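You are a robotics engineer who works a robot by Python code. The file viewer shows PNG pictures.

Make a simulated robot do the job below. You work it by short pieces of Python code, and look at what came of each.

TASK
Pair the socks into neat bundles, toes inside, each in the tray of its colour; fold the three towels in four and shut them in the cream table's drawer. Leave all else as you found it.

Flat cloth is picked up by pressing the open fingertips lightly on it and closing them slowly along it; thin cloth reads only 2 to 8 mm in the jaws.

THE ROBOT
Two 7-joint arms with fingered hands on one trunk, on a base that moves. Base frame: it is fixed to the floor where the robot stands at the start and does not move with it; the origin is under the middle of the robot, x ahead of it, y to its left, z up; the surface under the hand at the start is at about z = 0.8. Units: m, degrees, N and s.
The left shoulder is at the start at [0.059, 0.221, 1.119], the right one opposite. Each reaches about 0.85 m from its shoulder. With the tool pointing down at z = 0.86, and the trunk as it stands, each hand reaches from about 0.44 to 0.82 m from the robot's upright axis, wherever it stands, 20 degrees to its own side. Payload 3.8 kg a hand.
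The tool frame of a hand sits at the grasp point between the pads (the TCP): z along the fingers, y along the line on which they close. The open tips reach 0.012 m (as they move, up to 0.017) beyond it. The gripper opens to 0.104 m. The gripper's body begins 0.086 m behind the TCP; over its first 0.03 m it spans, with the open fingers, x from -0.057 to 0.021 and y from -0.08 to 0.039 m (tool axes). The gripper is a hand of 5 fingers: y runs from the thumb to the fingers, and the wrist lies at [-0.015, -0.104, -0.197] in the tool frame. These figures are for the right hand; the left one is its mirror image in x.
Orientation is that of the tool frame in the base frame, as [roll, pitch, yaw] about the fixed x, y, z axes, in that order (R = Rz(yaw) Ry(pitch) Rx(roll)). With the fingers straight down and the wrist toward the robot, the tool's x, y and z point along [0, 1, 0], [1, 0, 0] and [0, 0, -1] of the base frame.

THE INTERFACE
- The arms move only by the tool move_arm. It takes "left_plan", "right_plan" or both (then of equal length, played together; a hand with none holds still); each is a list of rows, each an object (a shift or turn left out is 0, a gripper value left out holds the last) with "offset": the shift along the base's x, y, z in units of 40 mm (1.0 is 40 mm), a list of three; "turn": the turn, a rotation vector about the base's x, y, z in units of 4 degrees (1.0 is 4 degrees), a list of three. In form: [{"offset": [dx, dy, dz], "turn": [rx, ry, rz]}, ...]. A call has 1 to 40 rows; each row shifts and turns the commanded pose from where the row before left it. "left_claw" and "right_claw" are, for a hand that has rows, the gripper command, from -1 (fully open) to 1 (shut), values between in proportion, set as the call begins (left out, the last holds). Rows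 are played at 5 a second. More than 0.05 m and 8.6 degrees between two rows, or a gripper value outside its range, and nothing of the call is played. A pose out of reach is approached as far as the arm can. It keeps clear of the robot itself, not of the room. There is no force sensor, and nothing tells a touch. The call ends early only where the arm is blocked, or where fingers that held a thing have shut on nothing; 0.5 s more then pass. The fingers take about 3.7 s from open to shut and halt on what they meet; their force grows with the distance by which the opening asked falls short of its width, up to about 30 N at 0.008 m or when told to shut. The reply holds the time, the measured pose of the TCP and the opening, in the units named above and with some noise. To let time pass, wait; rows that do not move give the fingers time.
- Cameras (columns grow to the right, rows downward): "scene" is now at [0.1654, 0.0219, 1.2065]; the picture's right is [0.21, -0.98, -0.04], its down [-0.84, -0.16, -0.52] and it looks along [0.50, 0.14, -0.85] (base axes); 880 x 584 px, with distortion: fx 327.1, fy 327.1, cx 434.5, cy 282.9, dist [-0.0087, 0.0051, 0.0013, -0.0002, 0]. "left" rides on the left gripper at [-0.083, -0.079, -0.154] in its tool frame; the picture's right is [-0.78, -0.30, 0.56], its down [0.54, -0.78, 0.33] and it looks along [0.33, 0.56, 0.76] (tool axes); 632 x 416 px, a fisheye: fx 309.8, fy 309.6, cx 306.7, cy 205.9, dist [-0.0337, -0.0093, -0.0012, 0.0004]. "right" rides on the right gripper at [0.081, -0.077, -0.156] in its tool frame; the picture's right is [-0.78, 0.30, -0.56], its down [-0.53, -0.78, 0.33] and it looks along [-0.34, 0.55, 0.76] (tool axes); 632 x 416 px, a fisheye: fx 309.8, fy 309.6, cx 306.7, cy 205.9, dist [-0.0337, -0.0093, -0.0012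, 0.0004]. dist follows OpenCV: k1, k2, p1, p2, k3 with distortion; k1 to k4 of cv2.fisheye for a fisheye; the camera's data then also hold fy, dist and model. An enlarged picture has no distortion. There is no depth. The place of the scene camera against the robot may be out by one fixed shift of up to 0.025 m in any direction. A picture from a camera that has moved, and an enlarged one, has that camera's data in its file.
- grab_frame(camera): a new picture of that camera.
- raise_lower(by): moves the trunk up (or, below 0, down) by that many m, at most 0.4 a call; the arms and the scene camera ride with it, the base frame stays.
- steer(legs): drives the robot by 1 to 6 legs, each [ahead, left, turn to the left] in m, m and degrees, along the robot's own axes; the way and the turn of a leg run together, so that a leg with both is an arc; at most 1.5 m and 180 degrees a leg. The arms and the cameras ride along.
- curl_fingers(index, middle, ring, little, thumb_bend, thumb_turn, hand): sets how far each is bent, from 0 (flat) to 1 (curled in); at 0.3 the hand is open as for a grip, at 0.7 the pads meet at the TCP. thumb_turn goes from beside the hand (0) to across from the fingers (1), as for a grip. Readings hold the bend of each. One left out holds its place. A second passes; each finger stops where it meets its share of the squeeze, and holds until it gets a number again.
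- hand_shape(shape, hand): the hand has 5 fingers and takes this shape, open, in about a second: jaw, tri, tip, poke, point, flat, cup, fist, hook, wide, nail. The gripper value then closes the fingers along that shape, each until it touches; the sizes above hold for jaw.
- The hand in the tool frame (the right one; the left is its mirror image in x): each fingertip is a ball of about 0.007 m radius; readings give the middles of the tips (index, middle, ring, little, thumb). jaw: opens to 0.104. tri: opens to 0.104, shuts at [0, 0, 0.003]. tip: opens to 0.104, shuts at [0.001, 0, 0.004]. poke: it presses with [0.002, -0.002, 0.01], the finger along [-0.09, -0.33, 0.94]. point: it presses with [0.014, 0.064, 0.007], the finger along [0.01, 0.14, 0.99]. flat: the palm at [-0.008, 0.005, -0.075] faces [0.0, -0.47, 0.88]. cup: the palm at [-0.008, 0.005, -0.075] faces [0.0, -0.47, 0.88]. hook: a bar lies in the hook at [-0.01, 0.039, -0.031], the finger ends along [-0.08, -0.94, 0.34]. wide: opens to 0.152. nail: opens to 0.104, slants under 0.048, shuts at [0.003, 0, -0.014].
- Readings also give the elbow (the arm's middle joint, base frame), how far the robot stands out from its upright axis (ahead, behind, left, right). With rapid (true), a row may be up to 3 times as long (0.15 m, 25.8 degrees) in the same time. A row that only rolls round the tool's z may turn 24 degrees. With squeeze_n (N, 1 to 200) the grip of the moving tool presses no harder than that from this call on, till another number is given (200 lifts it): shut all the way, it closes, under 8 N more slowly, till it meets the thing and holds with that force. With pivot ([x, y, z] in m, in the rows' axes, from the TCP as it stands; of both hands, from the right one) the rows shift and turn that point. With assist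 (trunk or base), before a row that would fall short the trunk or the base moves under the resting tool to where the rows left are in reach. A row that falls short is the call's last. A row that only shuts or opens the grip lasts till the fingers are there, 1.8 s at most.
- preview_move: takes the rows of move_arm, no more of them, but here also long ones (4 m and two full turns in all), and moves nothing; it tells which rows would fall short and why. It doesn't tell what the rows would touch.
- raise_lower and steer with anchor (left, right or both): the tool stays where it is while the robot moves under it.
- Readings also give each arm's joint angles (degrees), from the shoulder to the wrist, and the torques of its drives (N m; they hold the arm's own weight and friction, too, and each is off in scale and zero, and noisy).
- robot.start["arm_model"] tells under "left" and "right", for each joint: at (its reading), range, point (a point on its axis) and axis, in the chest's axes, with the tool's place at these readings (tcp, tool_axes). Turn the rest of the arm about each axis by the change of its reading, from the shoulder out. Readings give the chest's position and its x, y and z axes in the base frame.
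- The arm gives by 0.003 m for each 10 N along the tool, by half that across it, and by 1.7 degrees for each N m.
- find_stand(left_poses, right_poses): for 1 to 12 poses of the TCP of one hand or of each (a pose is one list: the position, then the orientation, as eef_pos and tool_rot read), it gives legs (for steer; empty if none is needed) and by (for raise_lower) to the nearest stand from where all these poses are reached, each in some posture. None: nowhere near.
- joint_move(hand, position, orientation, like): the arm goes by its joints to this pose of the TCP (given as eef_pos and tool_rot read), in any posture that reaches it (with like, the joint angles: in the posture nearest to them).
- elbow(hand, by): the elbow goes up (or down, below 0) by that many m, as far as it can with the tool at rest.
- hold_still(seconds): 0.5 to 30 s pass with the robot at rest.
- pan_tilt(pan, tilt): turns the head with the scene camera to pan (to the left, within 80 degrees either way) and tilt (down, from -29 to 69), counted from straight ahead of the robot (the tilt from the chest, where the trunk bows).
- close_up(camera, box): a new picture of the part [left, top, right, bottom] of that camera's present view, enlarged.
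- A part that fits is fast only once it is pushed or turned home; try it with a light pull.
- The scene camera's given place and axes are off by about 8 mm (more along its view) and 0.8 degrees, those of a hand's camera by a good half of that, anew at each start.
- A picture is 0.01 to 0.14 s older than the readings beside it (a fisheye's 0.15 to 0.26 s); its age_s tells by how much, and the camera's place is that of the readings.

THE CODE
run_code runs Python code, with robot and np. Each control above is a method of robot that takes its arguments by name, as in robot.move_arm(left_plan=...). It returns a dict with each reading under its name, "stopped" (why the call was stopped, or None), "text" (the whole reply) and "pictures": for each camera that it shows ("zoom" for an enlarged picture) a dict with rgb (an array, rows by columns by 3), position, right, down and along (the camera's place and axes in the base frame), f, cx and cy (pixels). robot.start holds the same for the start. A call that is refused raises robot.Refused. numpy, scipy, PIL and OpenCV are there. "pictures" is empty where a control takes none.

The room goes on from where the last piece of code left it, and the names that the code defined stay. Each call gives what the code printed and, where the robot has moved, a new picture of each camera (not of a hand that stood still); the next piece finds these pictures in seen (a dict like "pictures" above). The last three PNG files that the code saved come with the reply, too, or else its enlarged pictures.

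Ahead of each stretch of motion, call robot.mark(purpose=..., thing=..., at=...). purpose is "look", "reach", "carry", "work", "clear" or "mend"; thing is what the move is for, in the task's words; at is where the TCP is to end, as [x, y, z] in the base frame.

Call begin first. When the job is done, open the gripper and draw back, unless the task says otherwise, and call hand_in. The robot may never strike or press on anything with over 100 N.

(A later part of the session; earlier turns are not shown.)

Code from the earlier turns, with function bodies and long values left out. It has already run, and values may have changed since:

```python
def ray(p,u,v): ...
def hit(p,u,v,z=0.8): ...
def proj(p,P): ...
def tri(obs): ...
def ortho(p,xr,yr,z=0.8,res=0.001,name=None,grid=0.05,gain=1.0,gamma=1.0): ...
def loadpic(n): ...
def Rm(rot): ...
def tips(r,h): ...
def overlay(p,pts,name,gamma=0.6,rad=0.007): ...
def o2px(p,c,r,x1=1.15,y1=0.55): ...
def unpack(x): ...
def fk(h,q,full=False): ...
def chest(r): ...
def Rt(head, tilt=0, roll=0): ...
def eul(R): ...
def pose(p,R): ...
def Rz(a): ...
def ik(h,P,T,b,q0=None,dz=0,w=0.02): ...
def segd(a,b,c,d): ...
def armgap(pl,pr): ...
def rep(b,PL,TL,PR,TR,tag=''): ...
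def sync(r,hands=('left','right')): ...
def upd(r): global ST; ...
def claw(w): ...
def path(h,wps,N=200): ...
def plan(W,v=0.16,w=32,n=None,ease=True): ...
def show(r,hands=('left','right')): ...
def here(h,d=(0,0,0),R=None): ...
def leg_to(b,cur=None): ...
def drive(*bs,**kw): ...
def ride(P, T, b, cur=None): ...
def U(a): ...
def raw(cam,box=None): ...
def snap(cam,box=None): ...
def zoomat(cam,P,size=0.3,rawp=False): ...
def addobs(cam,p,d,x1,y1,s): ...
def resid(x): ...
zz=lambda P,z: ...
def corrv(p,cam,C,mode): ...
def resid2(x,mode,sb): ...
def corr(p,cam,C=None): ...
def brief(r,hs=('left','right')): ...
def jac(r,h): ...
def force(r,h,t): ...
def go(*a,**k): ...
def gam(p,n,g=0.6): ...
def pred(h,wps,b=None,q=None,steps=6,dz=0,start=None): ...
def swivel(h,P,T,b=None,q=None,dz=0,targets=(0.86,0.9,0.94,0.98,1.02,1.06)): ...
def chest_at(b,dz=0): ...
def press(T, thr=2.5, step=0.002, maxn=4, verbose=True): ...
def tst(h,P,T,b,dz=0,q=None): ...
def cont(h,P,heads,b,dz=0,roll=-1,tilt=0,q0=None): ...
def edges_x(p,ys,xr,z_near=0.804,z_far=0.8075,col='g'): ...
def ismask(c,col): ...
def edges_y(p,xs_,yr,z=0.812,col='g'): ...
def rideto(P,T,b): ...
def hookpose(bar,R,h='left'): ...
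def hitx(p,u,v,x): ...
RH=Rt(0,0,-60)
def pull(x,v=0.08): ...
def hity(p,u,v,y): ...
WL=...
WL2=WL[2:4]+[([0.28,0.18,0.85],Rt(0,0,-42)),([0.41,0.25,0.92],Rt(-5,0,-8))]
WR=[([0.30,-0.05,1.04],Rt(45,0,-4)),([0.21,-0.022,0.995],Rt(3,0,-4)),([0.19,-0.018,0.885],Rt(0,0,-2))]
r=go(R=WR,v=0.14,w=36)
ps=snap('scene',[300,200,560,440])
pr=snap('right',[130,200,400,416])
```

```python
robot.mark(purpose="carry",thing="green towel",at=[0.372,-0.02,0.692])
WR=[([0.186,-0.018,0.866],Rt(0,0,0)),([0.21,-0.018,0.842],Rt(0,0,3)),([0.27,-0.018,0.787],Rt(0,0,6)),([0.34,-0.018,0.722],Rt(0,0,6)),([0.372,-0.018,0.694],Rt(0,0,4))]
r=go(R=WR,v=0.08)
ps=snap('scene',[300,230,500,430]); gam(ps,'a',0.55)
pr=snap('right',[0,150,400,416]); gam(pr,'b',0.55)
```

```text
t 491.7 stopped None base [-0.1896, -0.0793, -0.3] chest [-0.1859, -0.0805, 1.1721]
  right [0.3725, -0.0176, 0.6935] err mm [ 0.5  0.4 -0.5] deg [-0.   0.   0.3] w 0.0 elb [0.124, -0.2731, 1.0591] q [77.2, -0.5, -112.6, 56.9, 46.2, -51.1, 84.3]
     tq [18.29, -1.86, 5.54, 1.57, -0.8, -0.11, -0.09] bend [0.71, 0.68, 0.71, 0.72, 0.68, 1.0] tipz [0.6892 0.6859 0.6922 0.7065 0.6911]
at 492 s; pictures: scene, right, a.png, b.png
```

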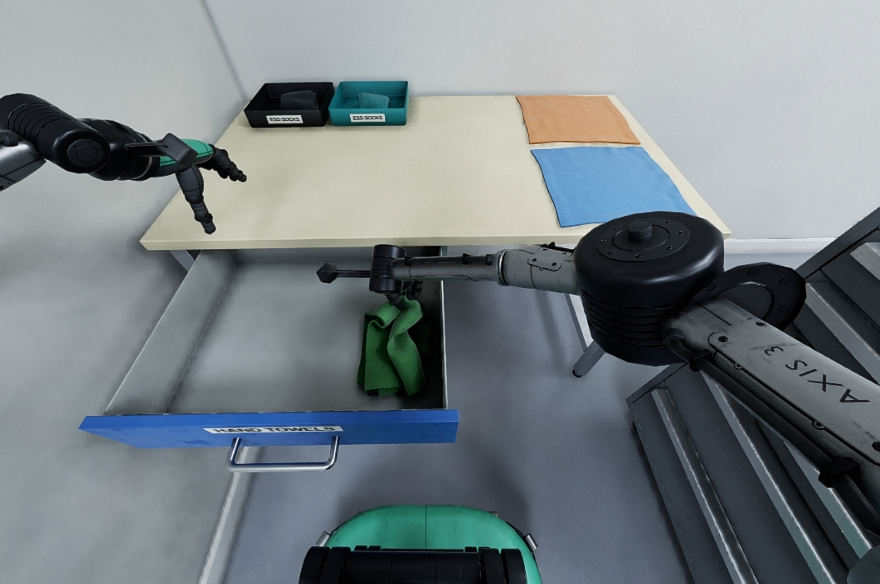

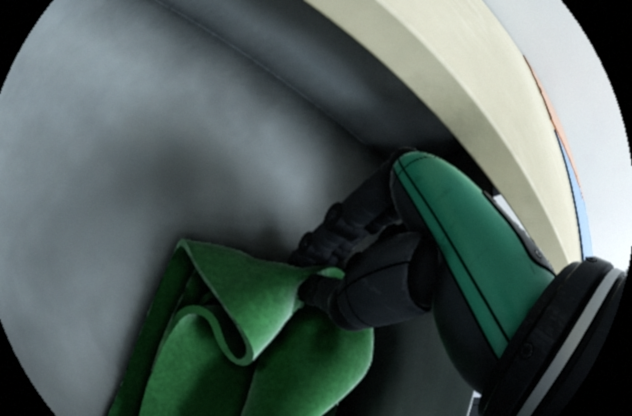

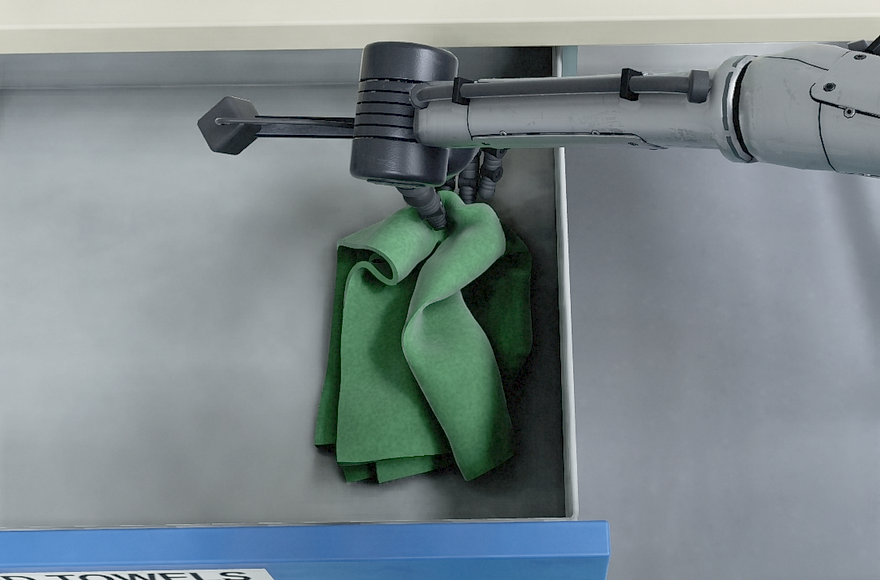

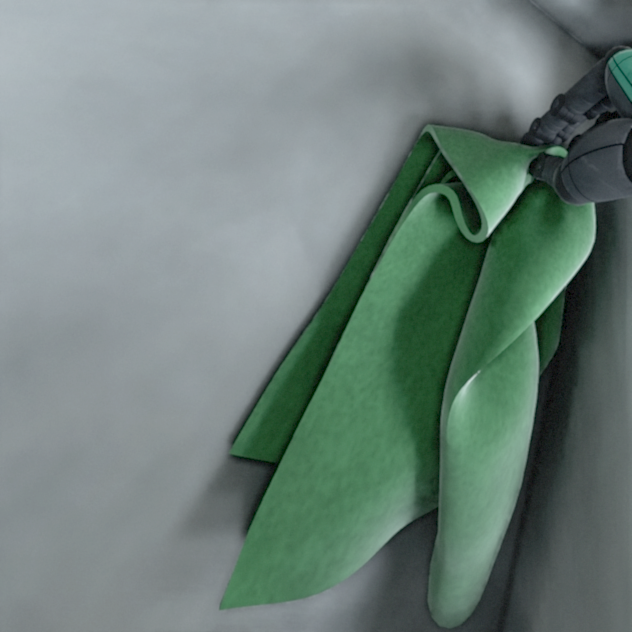

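```python
robot.mark(purpose="clear",thing="green towel",at=[0.34,-0.02,0.83])
r=go(R=[([0.386,-0.018,0.697],Rt(0,0,0))],rw=0.04,n=8,quiet=True)
r=go(R=[([0.383,-0.018,0.745],Rt(0,0,-2)),([0.36,-0.025,0.82],Rt(5,0,-2))],v=0.1,quiet=True)
ps=snap('scene',[300,230,500,430]); gam(ps,'a',0.55)
pr=snap('right',[100,200,400,416]); gam(pr,'b',0.55)
```

```text
at 497 s; pictures: scene, right, a.png, b.png
```

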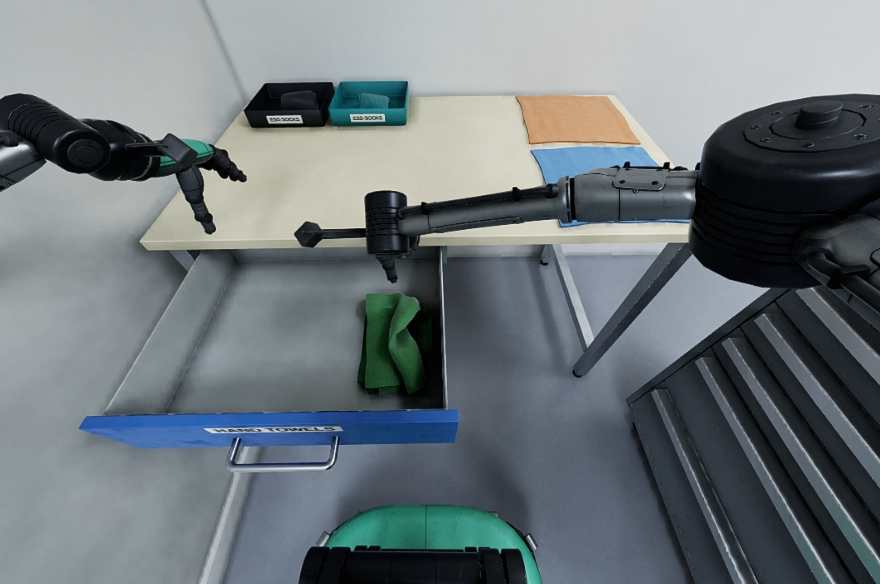

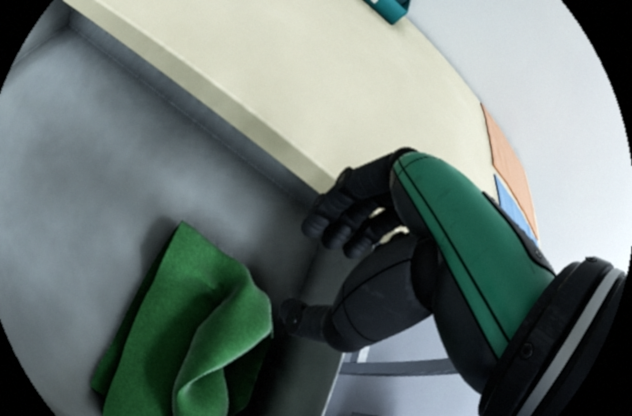

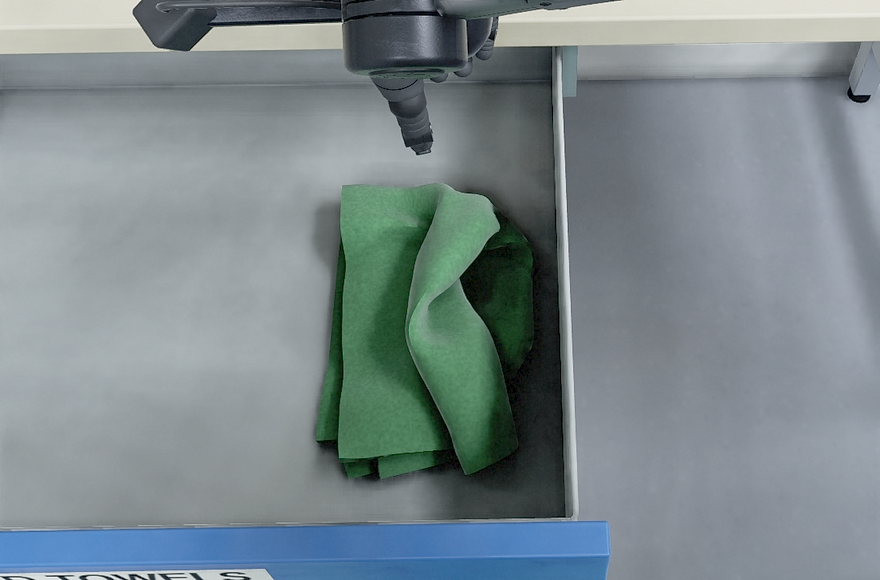

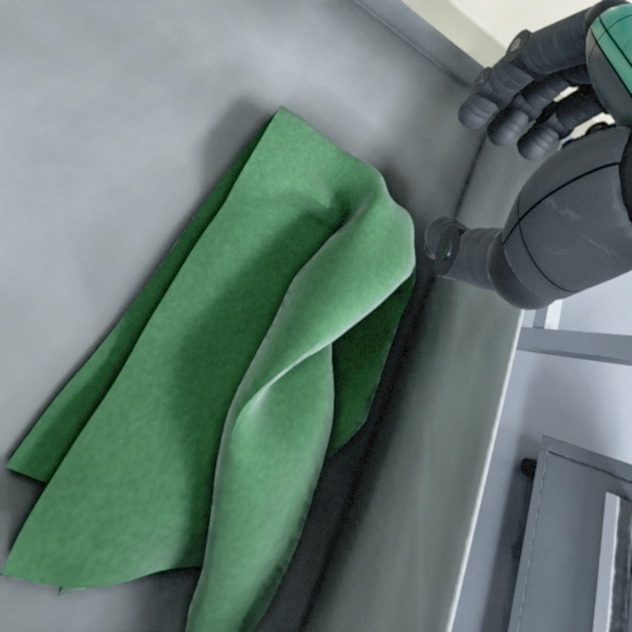

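```python
ps=snap('scene',[340,280,460,410]); gam(ps,'a',0.45)
pr=snap('right',[60,210,300,416]); gam(pr,'b',0.45)
ortho(ps,(0.12,0.44),(-0.13,0.10),z=0.665,res=0.0004,name='c.png',gamma=0.5,grid=0.02);
```

```text
at 499 s; pictures: a.png, b.png, c.png
```

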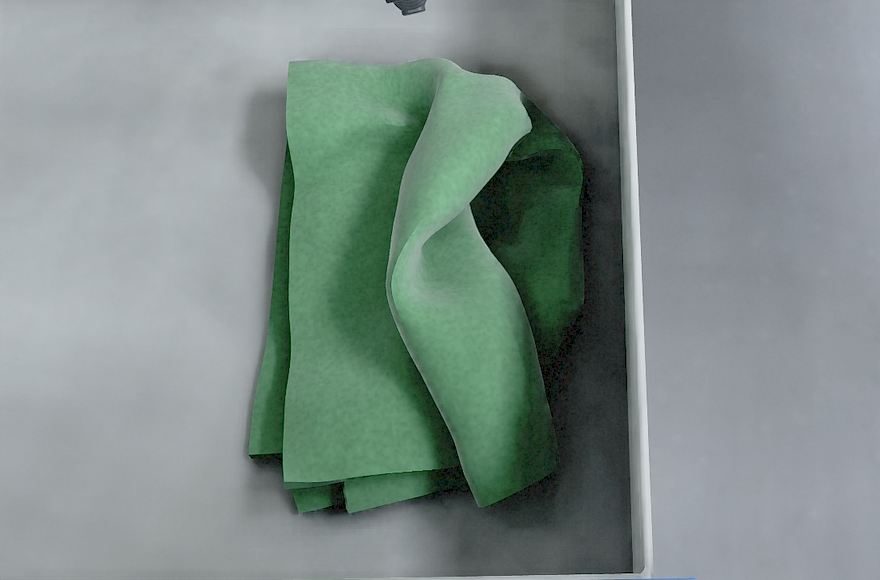

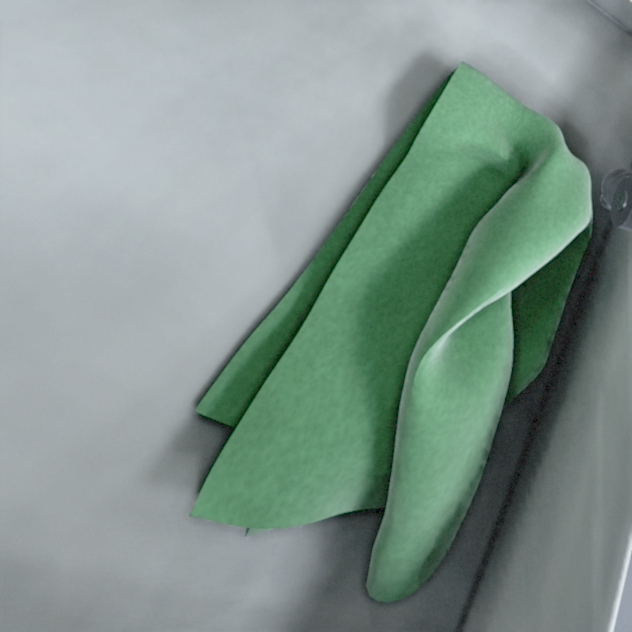

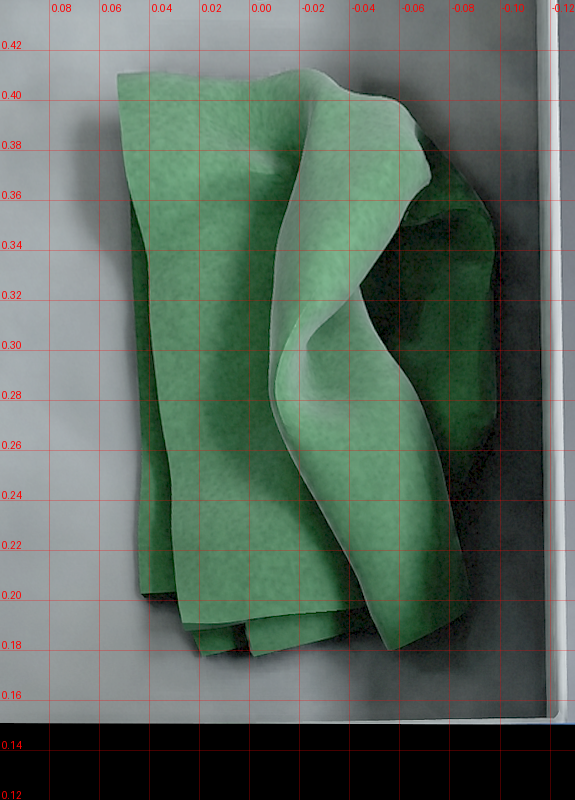

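```python
print('far-left corner',tri([(ps,289,62),(pr,462,63)]))
print('top near-left',tri([(ps,283,482),(pr,192,515)]))
print('bottom near-left',tri([(ps,249,455),(pr,196,410)]))
print('ridge kink',tri([(ps,400,275),(pr,430,352)]))
print('ridge near end',tri([(ps,479,507),(pr,375,598)]))
print('ridge far end',tri([(ps,531,128),(pr,590,220)]))
print('ridge waist',tri([(ps,470,205),(pr,511,292)]))
print('bottom right',tri([(ps,583,305),(pr,545,365)]))
```

```text
far-left corner (array([0.3974, 0.0501, 0.6804]), [0.0014093261845620141, 0.0014093261845620187])
top near-left (array([0.183 , 0.0243, 0.6844]), [0.0010999196995947935, 0.0010999196995948126])
bottom near-left (array([0.2037, 0.0463, 0.6603]), [0.0018209256295311088, 0.0018209256295311181])
ridge kink (array([ 0.2574, -0.0197,  0.7181]), [0.0025607320872266005, 0.0025607320872265867])
ridge near end (array([ 0.1732, -0.0573,  0.6846]), [0.0004820335994728344, 0.00048203359947287367])
ridge far end (array([ 0.346 , -0.0743,  0.6998]), [0.000653252789876257, 0.0006532527898763204])
ridge waist (array([ 0.2935, -0.046 ,  0.7119]), [0.004051230564077603, 0.004051230564077565])
bottom right (array([ 0.268 , -0.0979,  0.6724]), [0.00041096561878002484, 0.0004109656187800257])
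at 499 s; pictures: none, as the robot has not moved
```

```python
qL0=np.array([54,65,-48,98,55,-53,27.]); qR0=np.array([78,22,-84,63,104,-54,-47.])
def sol(h,P,T,b,q0,dz=0):
    q=q0
    for _ in range(3): q,e,pts=ik(h,np.array(P,float),T,b,q,dz)
    return q,e,pts
qLs=np.array([70,30,-50,70,90,-65,-50.])
for b in [(-0.19,-0.08,0),(-0.19,0.0,0)]:
  for near in ('right','left'):
    print(b,'near hand',near)
    for y,z in [(-0.07,0.87),(0.13,0.69),(0.13,0.87),(-0.02,0.69),(0.2,0.82),(0.33,0.69),(0.35,0.82),(0.2,0.69)]:
        xn,xf=0.17,0.28
        xl,xr=(xf,xn) if near=='right' else (xn,xf)
        ql,el,pl_=sol('left',[xl,y,z],Rt(-90,0,-1),b,qLs); qr,er,pr_=sol('right',[xr,y,z],Rt(90,0,-1),b,qR0)
        print('  y',y,'z',z,'L e%.0f'%el,np.round(ql),np.round(pl_[3],2),'R e%.0f'%er,np.round(qr),np.round(pr_[3],2))
```

```text
(-0.19, -0.08, 0) near hand right
  y -0.07 z 0.87 L e0 [ 61.  33. -61.  94.  85. -69. -41.] [0.07 0.28 1.03] R e0 [ 77.  44. -88. 119.  85. -50. -20.] [ 0.07 -0.49  1.09]
  y 0.13 z 0.69 L e0 [ 42.  44. -54.  73.  97. -64. -84.] [-0.    0.33  0.99] R e0 [ 62.   0. -98.  70.  72. -36. -21.] [ 0.09 -0.27  1.  ]
  y 0.13 z 0.87 L e0 [ 53.  57. -50.  95. 102. -75. -65.] [-0.01  0.37  1.06] R e0 [ 80.   6. -90.  92.  76. -51.  -5.] [ 0.13 -0.3   1.08]
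  y -0.02 z 0.69 L e0 [ 47.  31. -63.  75.  86. -57. -66.] [0.03 0.27 0.98] R e0 [ 60.  28. -95.  93.  73. -36. -28.] [ 0.07 -0.41  1.  ]
  y 0.2 z 0.82 L e0 [ 48.  60. -49.  85. 105. -75. -79.] [-0.02  0.38  1.06] R e0 [ 76.  -9. -95.  72.  77. -45. -10.] [ 0.12 -0.23  1.07]
  y 0.33 z 0.69 L e0 [  47.   46.  -45.   40.  102.  -82. -114.] [0.01 0.33 1.02] R e82 [ 52. -20. -90.  50.  58. -27. -20.] [ 0.04 -0.17  0.98]
  y 0.35 z 0.82 L e0 [  50.   61.  -44.   61.  108.  -89. -101.] [-0.02  0.39  1.07] R e75 [ 67. -20. -90.  60.  65. -35.  -9.] [ 0.08 -0.17  1.04]
  y 0.2 z 0.69 L e0 [ 41.  48. -50.  67. 101. -69. -93.] [-0.01  0.34  1.  ] R e0 [  63.  -16. -100.   50.   81.  -34.  -27.] [ 0.08 -0.19  1.01]
(-0.19, -0.08, 0) near hand left
  y -0.07 z 0.87 L e0 [ 53.  44. -62. 120.  78. -66. -26.] [0.03 0.32 1.02] R e0 [ 80.  34. -86.  93.  99. -54. -39.] [ 0.1  -0.44  1.1 ]
  y 0.13 z 0.69 L e0 [ 33.  63. -61.  99. 100. -49. -77.] [-0.07  0.39  1.04] R e0 [ 64. -17. -89.  28. 100. -43. -62.] [ 0.08 -0.19  1.02]
  y 0.13 z 0.87 L e0 [ 50.  79. -58. 120. 109. -60. -62.] [-0.08  0.42  1.12] R e0 [ 83.  -2. -89.  64.  96. -51. -31.] [ 0.14 -0.26  1.1 ]
  y -0.02 z 0.69 L e0 [ 39.  45. -68. 101.  77. -48. -51.] [-0.02  0.33  0.98] R e0 [ 65.  17. -91.  66.  97. -41. -55.] [ 0.1  -0.36  1.01]
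  y 0.2 z 0.82 L e0 [ 47.  84. -63. 111. 117. -58. -80.] [-0.1   0.43  1.13] R e4 [ 78. -20. -90.  38.  98. -48. -42.] [ 0.1  -0.17  1.08]
  y 0.33 z 0.69 L e0 [  27.   71.  -50.   75.  121.  -65. -111.] [-0.09  0.41  1.06] R e118 [ 59. -20. -90.  41.  76. -23. -35.] [ 0.06 -0.17  1.01]
  y 0.35 z 0.82 L e0 [  49.   88.  -67.   89.  130.  -71. -105.] [-0.11  0.43  1.15] R e103 [ 72. -20. -90.  49.  80. -29. -24.] [ 0.09 -0.17  1.06]
  y 0.2 z 0.69 L e0 [ 30.  69. -58.  94. 110. -53. -90.] [-0.08  0.4   1.05] R e33 [ 63. -20. -91.  31.  94. -35. -53.] [ 0.07 -0.17  1.02]
(-0.19, 0.0, 0) near hand right
  y -0.07 z 0.87 L e0 [ 64.  21. -65.  88.  80. -68. -35.] [0.1  0.3  1.03] R e0 [ 76.  59. -86. 123.  94. -51. -34.] [ 0.02 -0.46  1.11]
  y 0.13 z 0.69 L e0 [ 45.  38. -59.  76.  91. -60. -73.] [0.02 0.38 0.98] R e0 [ 61.  16. -95.  84.  70. -37. -23.] [ 0.09 -0.27  0.99]
  y 0.13 z 0.87 L e0 [ 56.  49. -54.  97.  95. -72. -54.] [0.02 0.42 1.04] R e0 [ 78.  21. -88. 105.  77. -52.  -8.] [ 0.12 -0.3   1.08]
  y -0.02 z 0.69 L e0 [ 50.  20. -67.  70.  80. -54. -58.] [0.05 0.3  0.97] R e0 [ 61.  41. -96. 100.  82. -34. -40.] [ 0.05 -0.39  1.03]
  y 0.2 z 0.82 L e0 [ 50.  54. -53.  91.  99. -71. -68.] [-0.    0.44  1.04] R e0 [ 74.   7. -92.  90.  72. -48.  -8.] [ 0.12 -0.23  1.05]
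  y 0.33 z 0.69 L e0 [  42.   48.  -48.   59.  103.  -73. -100.] [-0.01  0.42  1.01] R e24 [ 55. -20. -90.  46.  68. -35. -28.] [ 0.05 -0.09  0.99]
  y 0.35 z 0.82 L e0 [ 48.  62. -46.  76. 109. -81. -89.] [-0.03  0.47  1.06] R e16 [ 71. -20. -90.  58.  73. -45. -14.] [ 0.09 -0.09  1.05]
  y 0.2 z 0.69 L e0 [ 43.  44. -55.  74.  96. -63. -82.] [-0.    0.4   0.99] R e0 [ 62.   2. -97.  72.  71. -36. -21.] [ 0.09 -0.2   1.  ]
(-0.19, 0.0, 0) near hand left
  y -0.07 z 0.87 L e0 [ 56.  29. -66. 113.  69. -67. -18.] [0.06 0.34 1.  ] R e0 [ 78.  46. -83.  97. 104. -57. -49.] [ 0.07 -0.41  1.1 ]
  y 0.13 z 0.69 L e0 [ 36.  55. -65. 102.  87. -48. -62.] [-0.04  0.44  1.01] R e0 [ 65.   4. -91.  55.  97. -41. -53.] [ 0.1  -0.21  1.01]
  y 0.13 z 0.87 L e0 [ 50.  66. -57. 123.  95. -61. -45.] [-0.04  0.48  1.08] R e0 [ 83.  14. -88.  80.  95. -52. -31.] [ 0.14 -0.26  1.1 ]
  y -0.02 z 0.69 L e0 [ 40.  33. -70.  97.  67. -50. -41.] [0.01 0.35 0.96] R e0 [ 63.  29. -89.  74. 101. -43. -62.] [ 0.08 -0.34  1.02]
  y 0.2 z 0.82 L e0 [ 45.  75. -60. 117. 104. -56. -63.] [-0.07  0.49  1.1 ] R e0 [ 78.  -1. -91.  62.  95. -48. -35.] [ 0.13 -0.19  1.07]
  y 0.33 z 0.69 L e0 [ 29.  71. -55.  88. 116. -56. -99.] [-0.09  0.49  1.06] R e63 [ 61. -20. -90.  36.  86. -30. -46.] [ 0.07 -0.09  1.01]
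  y 0.35 z 0.82 L e0 [ 49.  88. -66. 102. 125. -63. -93.] [-0.11  0.51  1.15] R e47 [ 75. -20. -90.  44.  89. -39. -33.] [ 0.1  -0.09  1.07]
  y 0.2 z 0.69 L e0 [ 33.  62. -62. 100.  98. -49. -75.] [-0.06  0.47  1.03] R e0 [ 64. -13. -90.  33.  99. -42. -59.] [ 0.09 -0.13  1.02]
at 499 s; pictures: none, as the robot has not moved
```

```python
RW=Rt(0,-15,10)
W=[([0.26,-0.035,0.80],Rt(0,-8,4)),([0.195,-0.05,0.755],RW)]
pred('right',W+[([0.185,-0.062,0.68],RW)])
robot.mark(purpose="mend",thing="green towel",at=[0.195,-0.05,0.755])
r=go(R=W,v=0.12,rw=0.036)
pr=snap('right',[140,190,380,400]); gam(pr,'a',0.45)
p=snap('right'); gam(p,'b',0.5)
```

```text
right [ 0.26  -0.035  0.8  ] err 0.0 q [  92.   10. -112.   98.   48.  -79.   98.] elbow [ 0.143 -0.325  1.13 ] minz 1.130
right [ 0.195 -0.05   0.755] err 0.0 q [  87.    6. -116.   99.   50.  -85.  101.] elbow [ 0.14  -0.307  1.105] minz 1.105
right [ 0.185 -0.062  0.68 ] err 0.0 q [  80.    4. -122.   92.   44.  -79.  104.] elbow [ 0.128 -0.299  1.066] minz 1.066
t 501.9 stopped None base [-0.1896, -0.0793, -0.3] chest [-0.1857, -0.0805, 1.1728]
  right [0.1957, -0.0494, 0.7546] err mm [ 0.7  0.6 -0.4] deg [-0.1 -0.2  0.2] w 0.0344 elb [0.139, -0.3061, 1.1052] q [86.9, 5.8, -115.6, 98.6, 50.2, -85.1, 100.8]
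     tq [15.22, -1.59, 6.8, 2.3, -0.65, -0.55, -0.16] bend [0.56, 0.57, 0.56, 0.56, 0.57, 1.0] tipz [0.7448 0.7504 0.758  0.7724 0.7557]
at 502 s; pictures: scene, right, a.png, b.png
```

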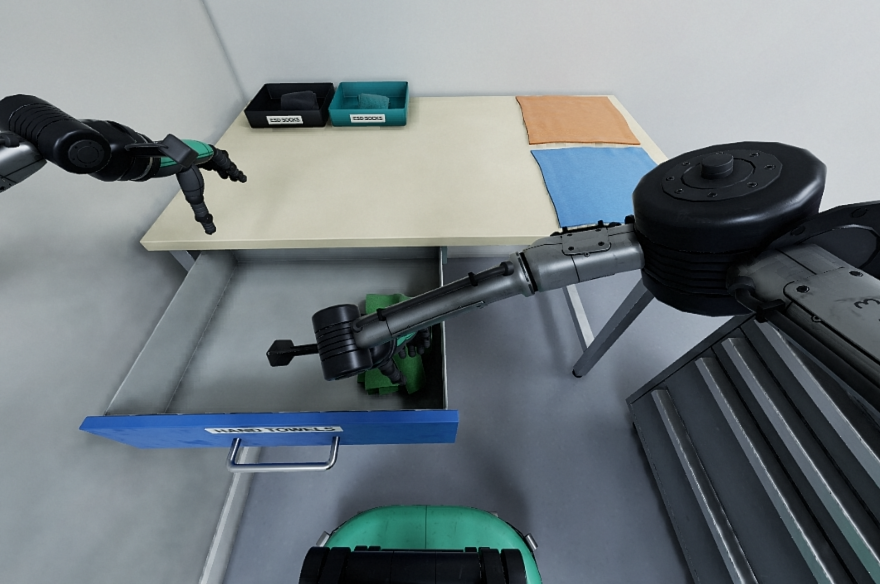

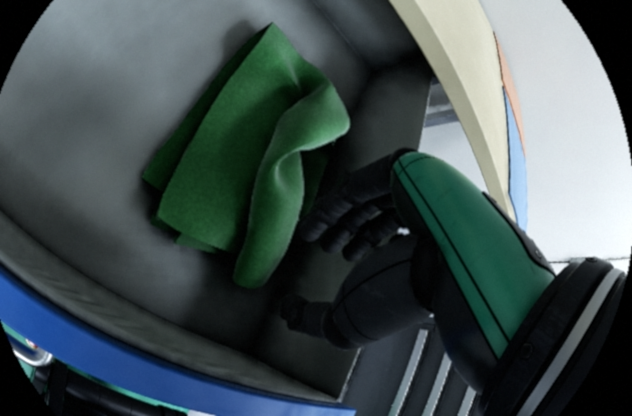

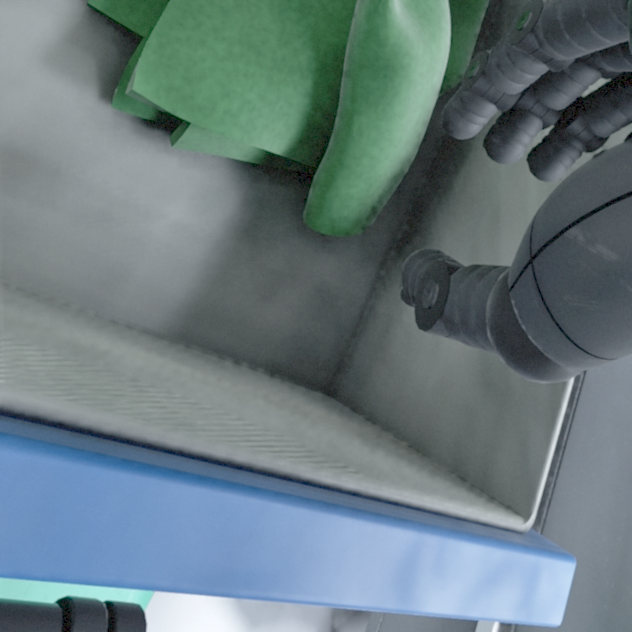

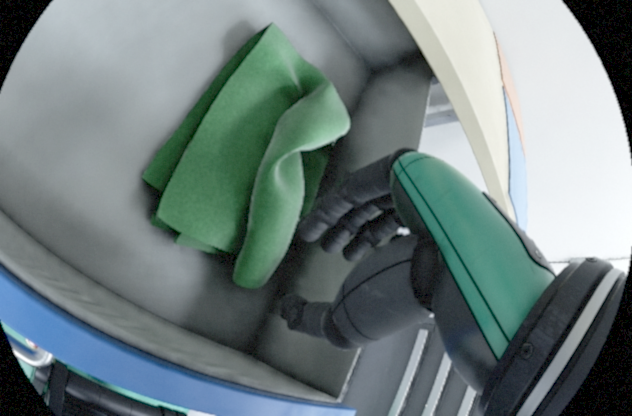

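```python
pr2=snap('right',[135,170,295,300]); gam(pr2,'a',0.42)
print('tongue tip L',tri([(pr,304,215),(ps,479,507)]))
print('tongue tip R',tri([(pr,365,230),(ps,556,468)]))
print('corner mid',tri([(pr,171,145),(ps,350,513)]))
print('corner low',tri([(pr,113,106),(ps,299,513)]))
print('corner top',tri([(pr,133,88),(ps,283,482)]))
```

```text
tongue tip L (array([ 0.1784, -0.0557,  0.6698]), [0.00013817519244896902, 0.00013817519244898205])
tongue tip R (array([ 0.1892, -0.086 ,  0.6721]), [0.0042965495562218205, 0.0042965495562217165])
corner mid (array([ 0.1788, -0.0007,  0.6592]), [0.0008347904832499782, 0.0008347904832500646])
corner low (array([0.1811, 0.0218, 0.6536]), [0.0006327416273368924, 0.0006327416273368547])
corner top (array([0.1857, 0.025 , 0.677 ]), [0.0004743396531485718, 0.0004743396531485021])
at 504 s; pictures: a.png
```

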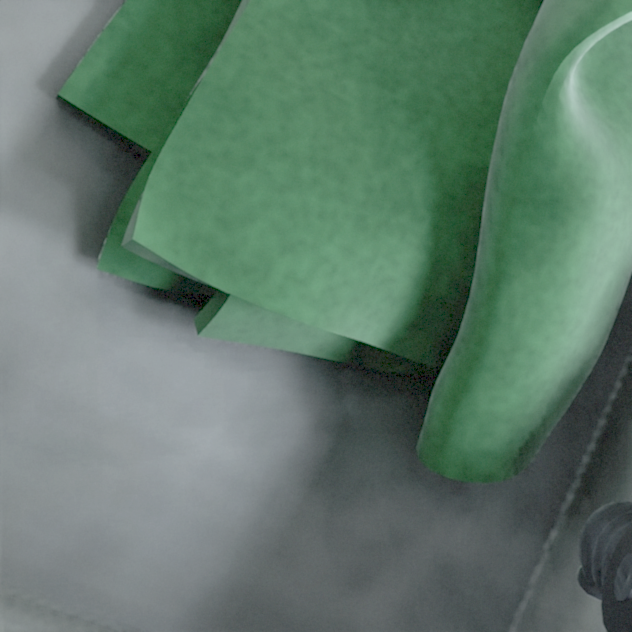

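```python
RS=Rt(90,0,14)
W=[([0.21,-0.035,0.765],Rt(45,-5,12)),([0.219,-0.036,0.745],RS),([0.219,-0.036,0.702],RS),([0.219,-0.048,0.700],RS)]
pred('right',W)
robot.mark(purpose="mend",thing="green towel",at=[0.219,-0.048,0.70])
r=go(R=W,rw=0.058,v=0.08,w=40)
print(np.round(tips(r,'right'),3))
pr=snap('right',[200,140,420,360]); gam(pr,'a',0.42)
ps=snap('scene',[340,280,470,410]); gam(ps,'b',0.45)
```

```text
right [ 0.21  -0.035  0.765] err 0.0 q [  94.   17. -119.  104.   51.  -51.   60.] elbow [ 0.139 -0.363  1.14 ] minz 1.112
right [ 0.219 -0.036  0.745] err 0.0 q [  90.   16. -117.   89.   92.  -39.  -19.] elbow [ 0.137 -0.36   1.122] minz 1.122
right [ 0.219 -0.036  0.702] err 0.0 q [  85.   14. -119.   83.   91.  -36.  -22.] elbow [ 0.134 -0.348  1.096] minz 1.096
right [ 0.219 -0.048  0.7  ] err 0.0 q [  85.   16. -119.   85.   91.  -36.  -23.] elbow [ 0.132 -0.358  1.097] minz 1.096
t 508.1 stopped None base [-0.1896, -0.0793, -0.3] chest [-0.1857, -0.0809, 1.1717]
  right [0.2194, -0.048, 0.6992] err mm [ 0.4  0.  -0.8] deg [-0.   0.  -0.1] w 0.0558 elb [0.133, -0.3571, 1.097] q [85.7, 15.7, -119.3, 84.7, 91.0, -35.5, -22.8]
     tq [15.95, -0.78, 7.06, 1.9, 0.01, 0.21, -0.17] bend [0.48, 0.48, 0.48, 0.48, 0.49, 1.0] tipz [0.6869 0.6875 0.6901 0.7016 0.7053]
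[[ 0.213 -0.014  0.687]
 [ 0.23  -0.015  0.687]
 [ 0.246 -0.013  0.69 ]
 [ 0.261 -0.008  0.702]
 [ 0.22  -0.083  0.705]]
at 508 s; pictures: scene, right, a.png, b.png
```

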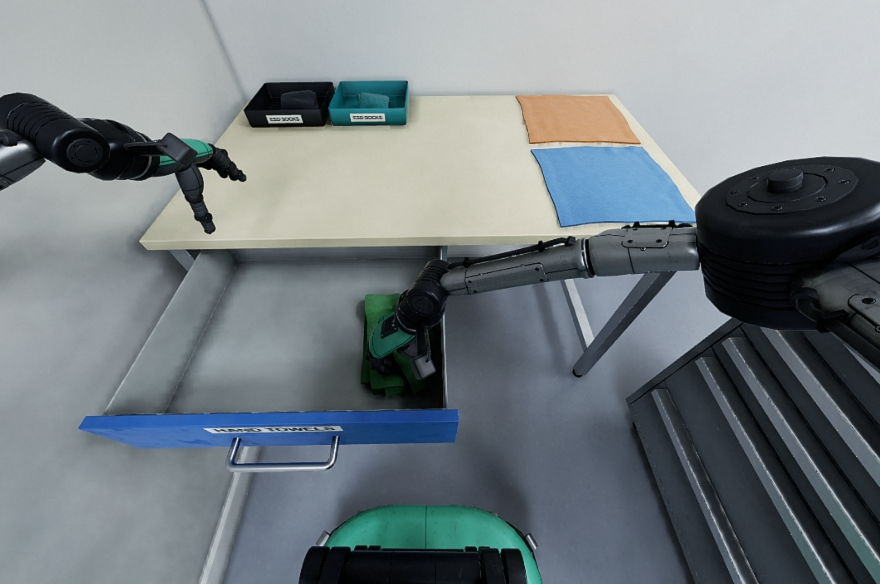

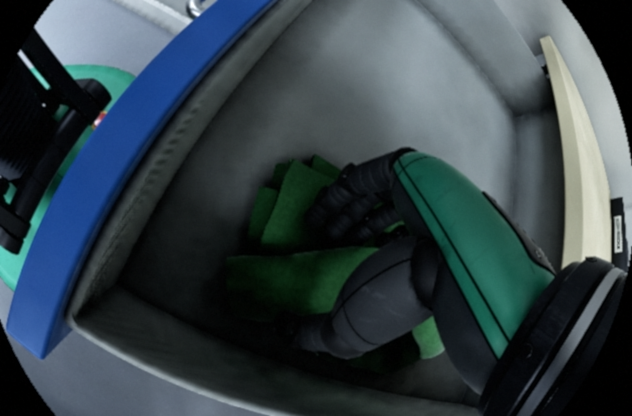

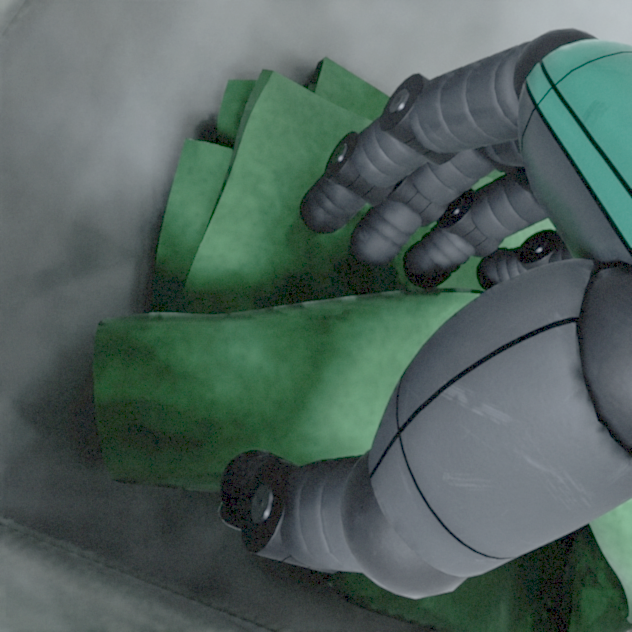

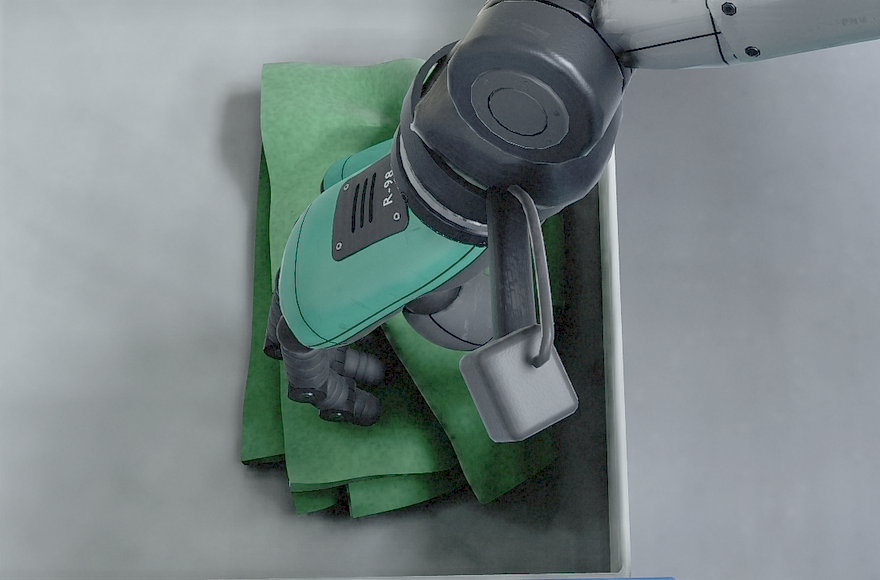

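```python
robot.mark(purpose="mend",thing="green towel",at=[0.23,-0.04,0.78])
r=go(R=[([0.219,-0.055,0.692],Rt(90,0,7))],rw=0.0,n=13,quiet=True); brief(r,['right'])
pr=snap('right',[200,140,420,360]); gam(pr,'a',0.42)
r=go(R=[([0.225,-0.05,0.73],Rt(90,0,4)),([0.24,-0.04,0.79],Rt(90,0,0))],v=0.08,quiet=True); brief(r,['right'])
pr=snap('right',[100,100,420,400]); gam(pr,'b',0.42)
ps=snap('scene',[320,260,470,410]); gam(ps,'c',0.45)
```

```text
r cmdz 0.6920 z 0.6917 rot [-0.1 -0.1  0.1] w 0.0 tq [15.48, -0.29, 6.75, 2.57, 0.01, 0.34, -0.16] tipz [0.0053, 0.0037, 0.0005, -0.0113, 0.004]
r cmdz 0.7900 z 0.7897 rot [-0.  -0.   0.1] w 0.0 tq [15.91, 0.03, 7.99, 2.94, 0.18, 0.36, -0.18] tipz [0.0053, 0.0037, 0.0005, -0.0113, 0.0046]
at 514 s; pictures: scene, right, a.png, b.png, c.png
```

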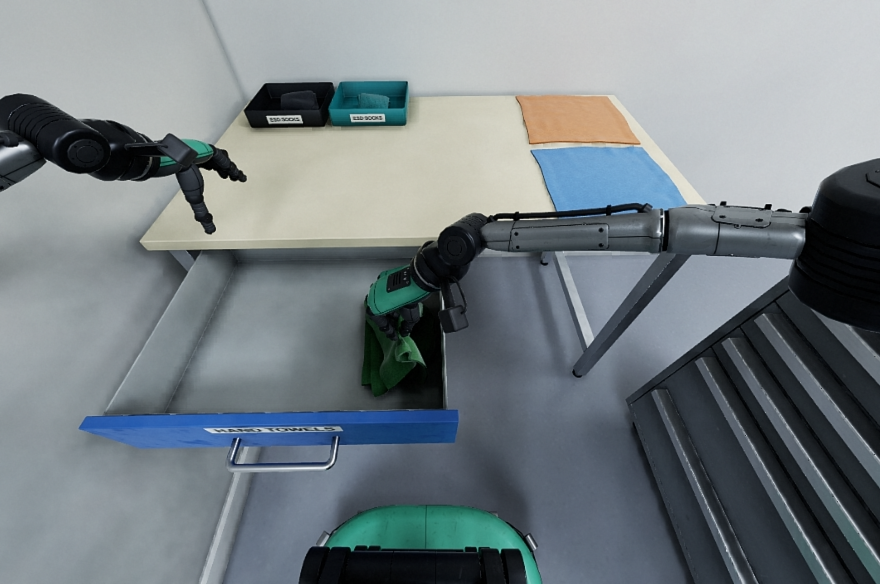

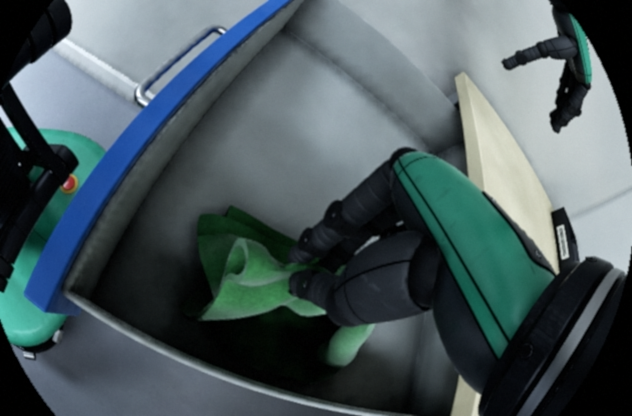

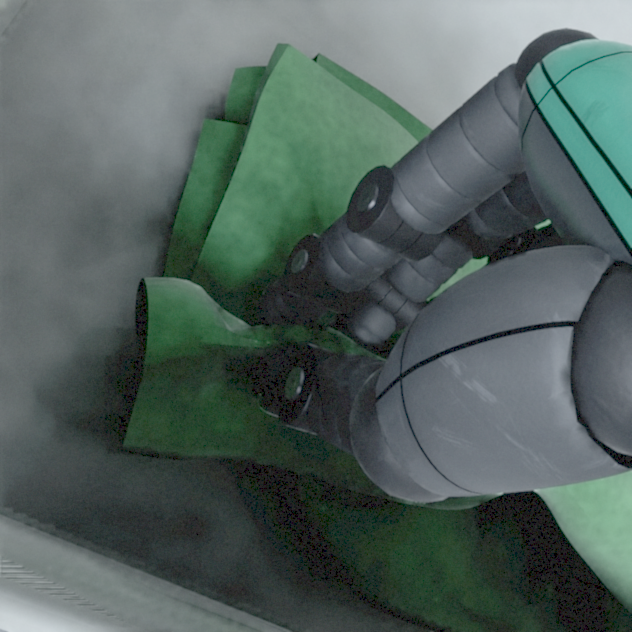

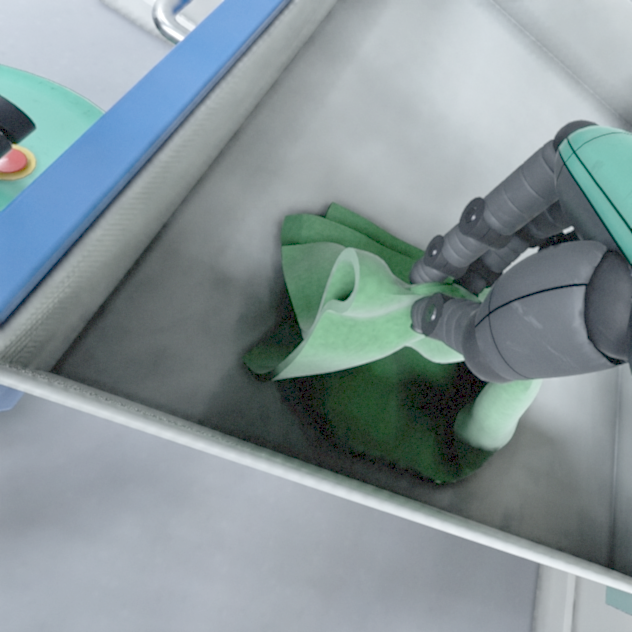

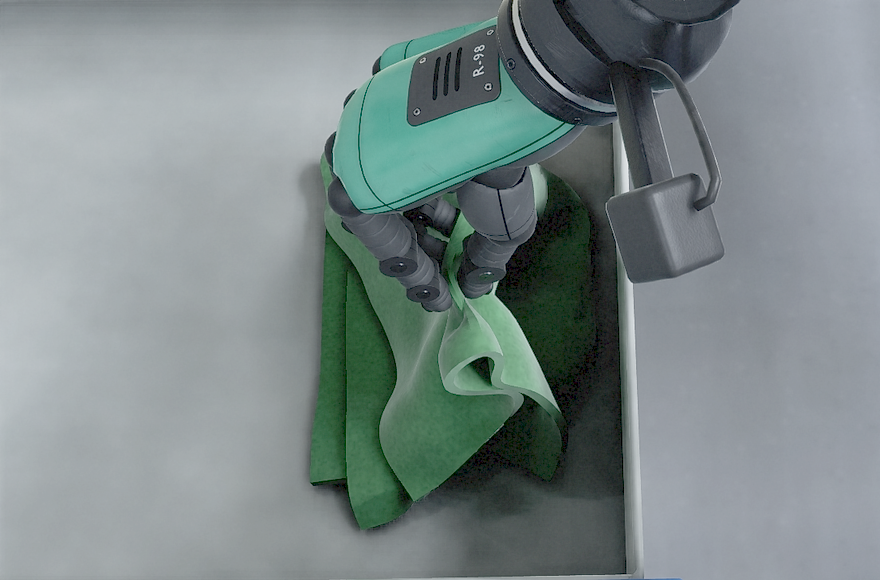

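```python
W=[([0.28,-0.02,0.90],Rt(90,0,-3)),([0.31,-0.01,1.02],Rt(88,0,-10)),([0.33,-0.02,1.14],Rt(85,0,-20))]
pred('right',W)
robot.mark(purpose="mend",thing="green towel",at=[0.33,-0.02,1.14])
r=go(R=W,v=0.14)
r=robot.hold_still(seconds=0.5); upd(r)
ps=snap('scene',[280,20,500,380]); gam(ps,'a',0.5)
pr=snap('right',[100,150,420,416]); gam(pr,'b',0.5)
```

```text
right [ 0.28 -0.02  0.9 ] err 0.0 q [ 94.  27. -99.  91. 111. -45. -38.] elbow [ 0.125 -0.41   1.151] minz 1.121
right [ 0.31 -0.01  1.02] err 0.0 q [100.  28. -90.  86. 120. -52. -38.] elbow [ 0.124 -0.412  1.184] minz 1.157
right [ 0.33 -0.02  1.14] err 0.0 q [105.  30. -81.  82. 128. -56. -38.] elbow [ 0.117 -0.424  1.21 ] minz 1.189
t 517.8 stopped None base [-0.1896, -0.0793, -0.3] chest [-0.1855, -0.0808, 1.1708]
  right [0.3312, -0.0201, 1.1399] err mm [ 1.2 -0.1 -0.1] deg [-0.2 -0.1  0.1] w 0.0 elb [0.1168, -0.423, 1.2119] q [105.8, 29.9, -82.0, 82.0, 128.5, -55.5, -38.6]
     tq [18.66, -0.47, 8.8, 0.51, 0.45, 0.64, -0.13] bend [0.68, 0.71, 0.72, 0.72, 0.7, 1.0] tipz [1.137  1.138  1.1395 1.1514 1.1338]
at 519 s; pictures: scene, right, a.png, b.png
```

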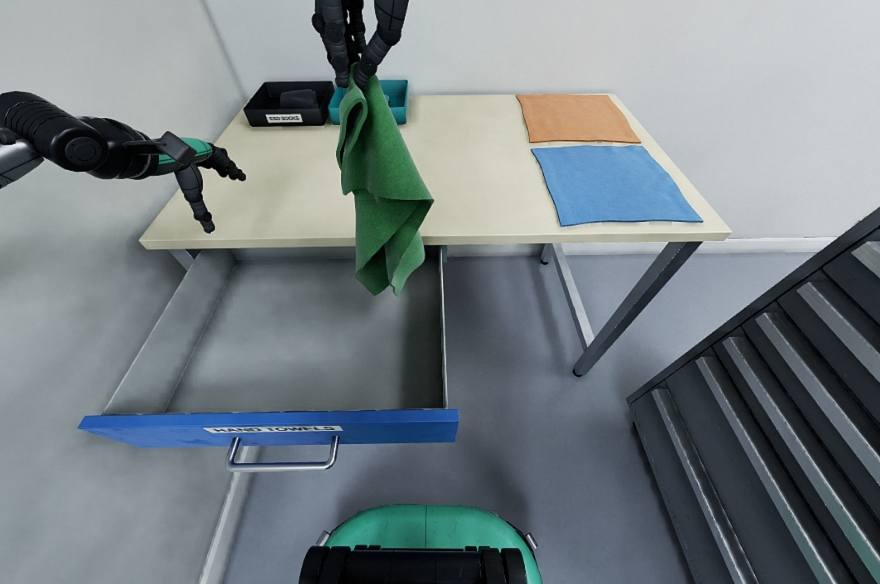

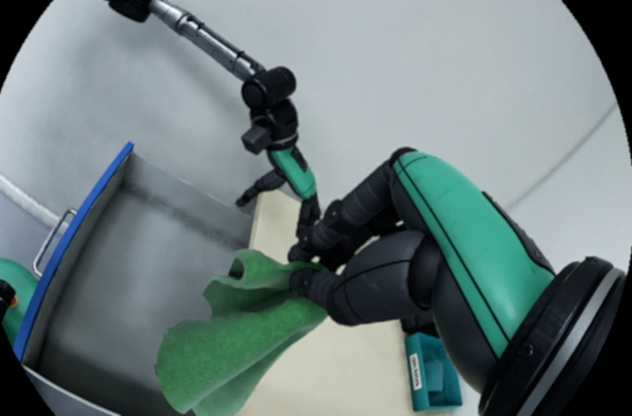

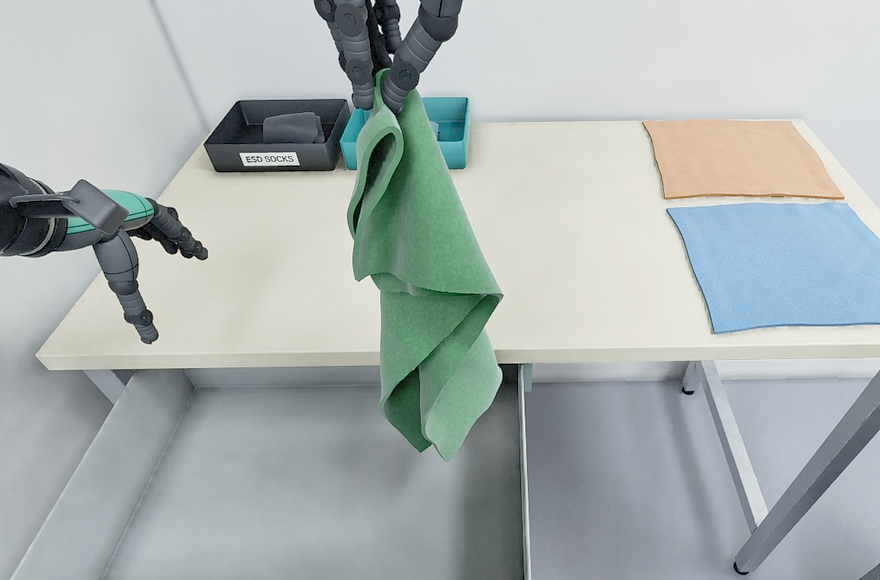

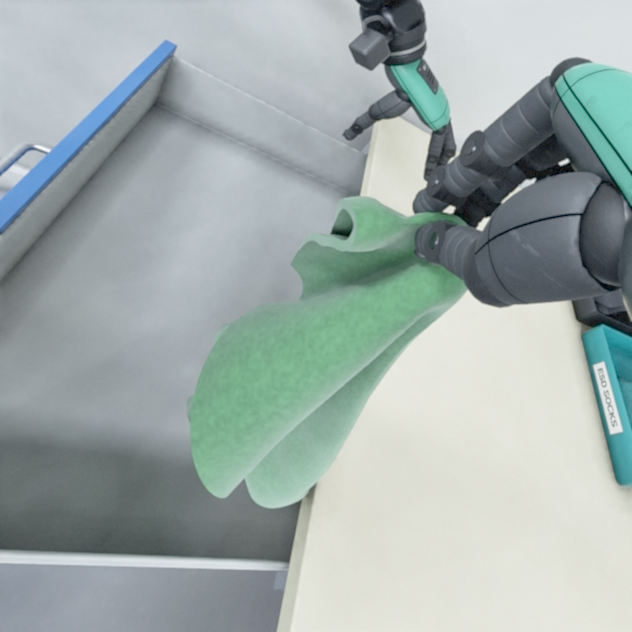

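```python
WL=[([0.34,0.19,0.97],Rt(0,-35,-5)),([0.28,0.13,1.0],Rt(5,-72,0))]
pred('left',WL)
robot.mark(purpose="mend",thing="green towel",at=[0.28,0.13,1.0])
r=go(L=WL,lw=0.05,v=0.14,w=40)
ps=snap('scene',[300,50,480,240]); gam(ps,'a',0.5)
pl=snap('left'); gam(pl,'b',0.5)
pr=snap('right',[150,220,330,400]); gam(pr,'c',0.5)
```

```text
left [0.34 0.19 0.97] err 0.0 q [ 45.  82. -44. 110.  91. -36.  35.] elbow [-0.089  0.426  1.131] minz 1.093
left [0.28 0.13 1.  ] err 6.4 q [ 133.   95. -144.  120.  161.  -18.   -9.] elbow [-0.138  0.432  1.141] minz 1.139
t 522.1 stopped None base [-0.1896, -0.0793, -0.3] chest [-0.1857, -0.0806, 1.1721]
  left [0.2797, 0.1303, 1.0004] err mm [-0.3  0.3  0.4] deg [ 0.1 -0.2  0.2] w 0.0502 elb [-0.16, 0.366, 0.981] q [-6.8, 49.4, 13.6, 118.6, 102.4, -43.2, 29.5]
     tq [6.95, 8.86, 5.99, 5.05, 0.89, 0.66, -0.02] bend [0.51, 0.5, 0.5, 0.5, 0.51, 1.0] tipz [1.005  0.9892 0.9756 0.9632 0.9996]
at 522 s; pictures: scene, left, a.png, b.png, c.png
```

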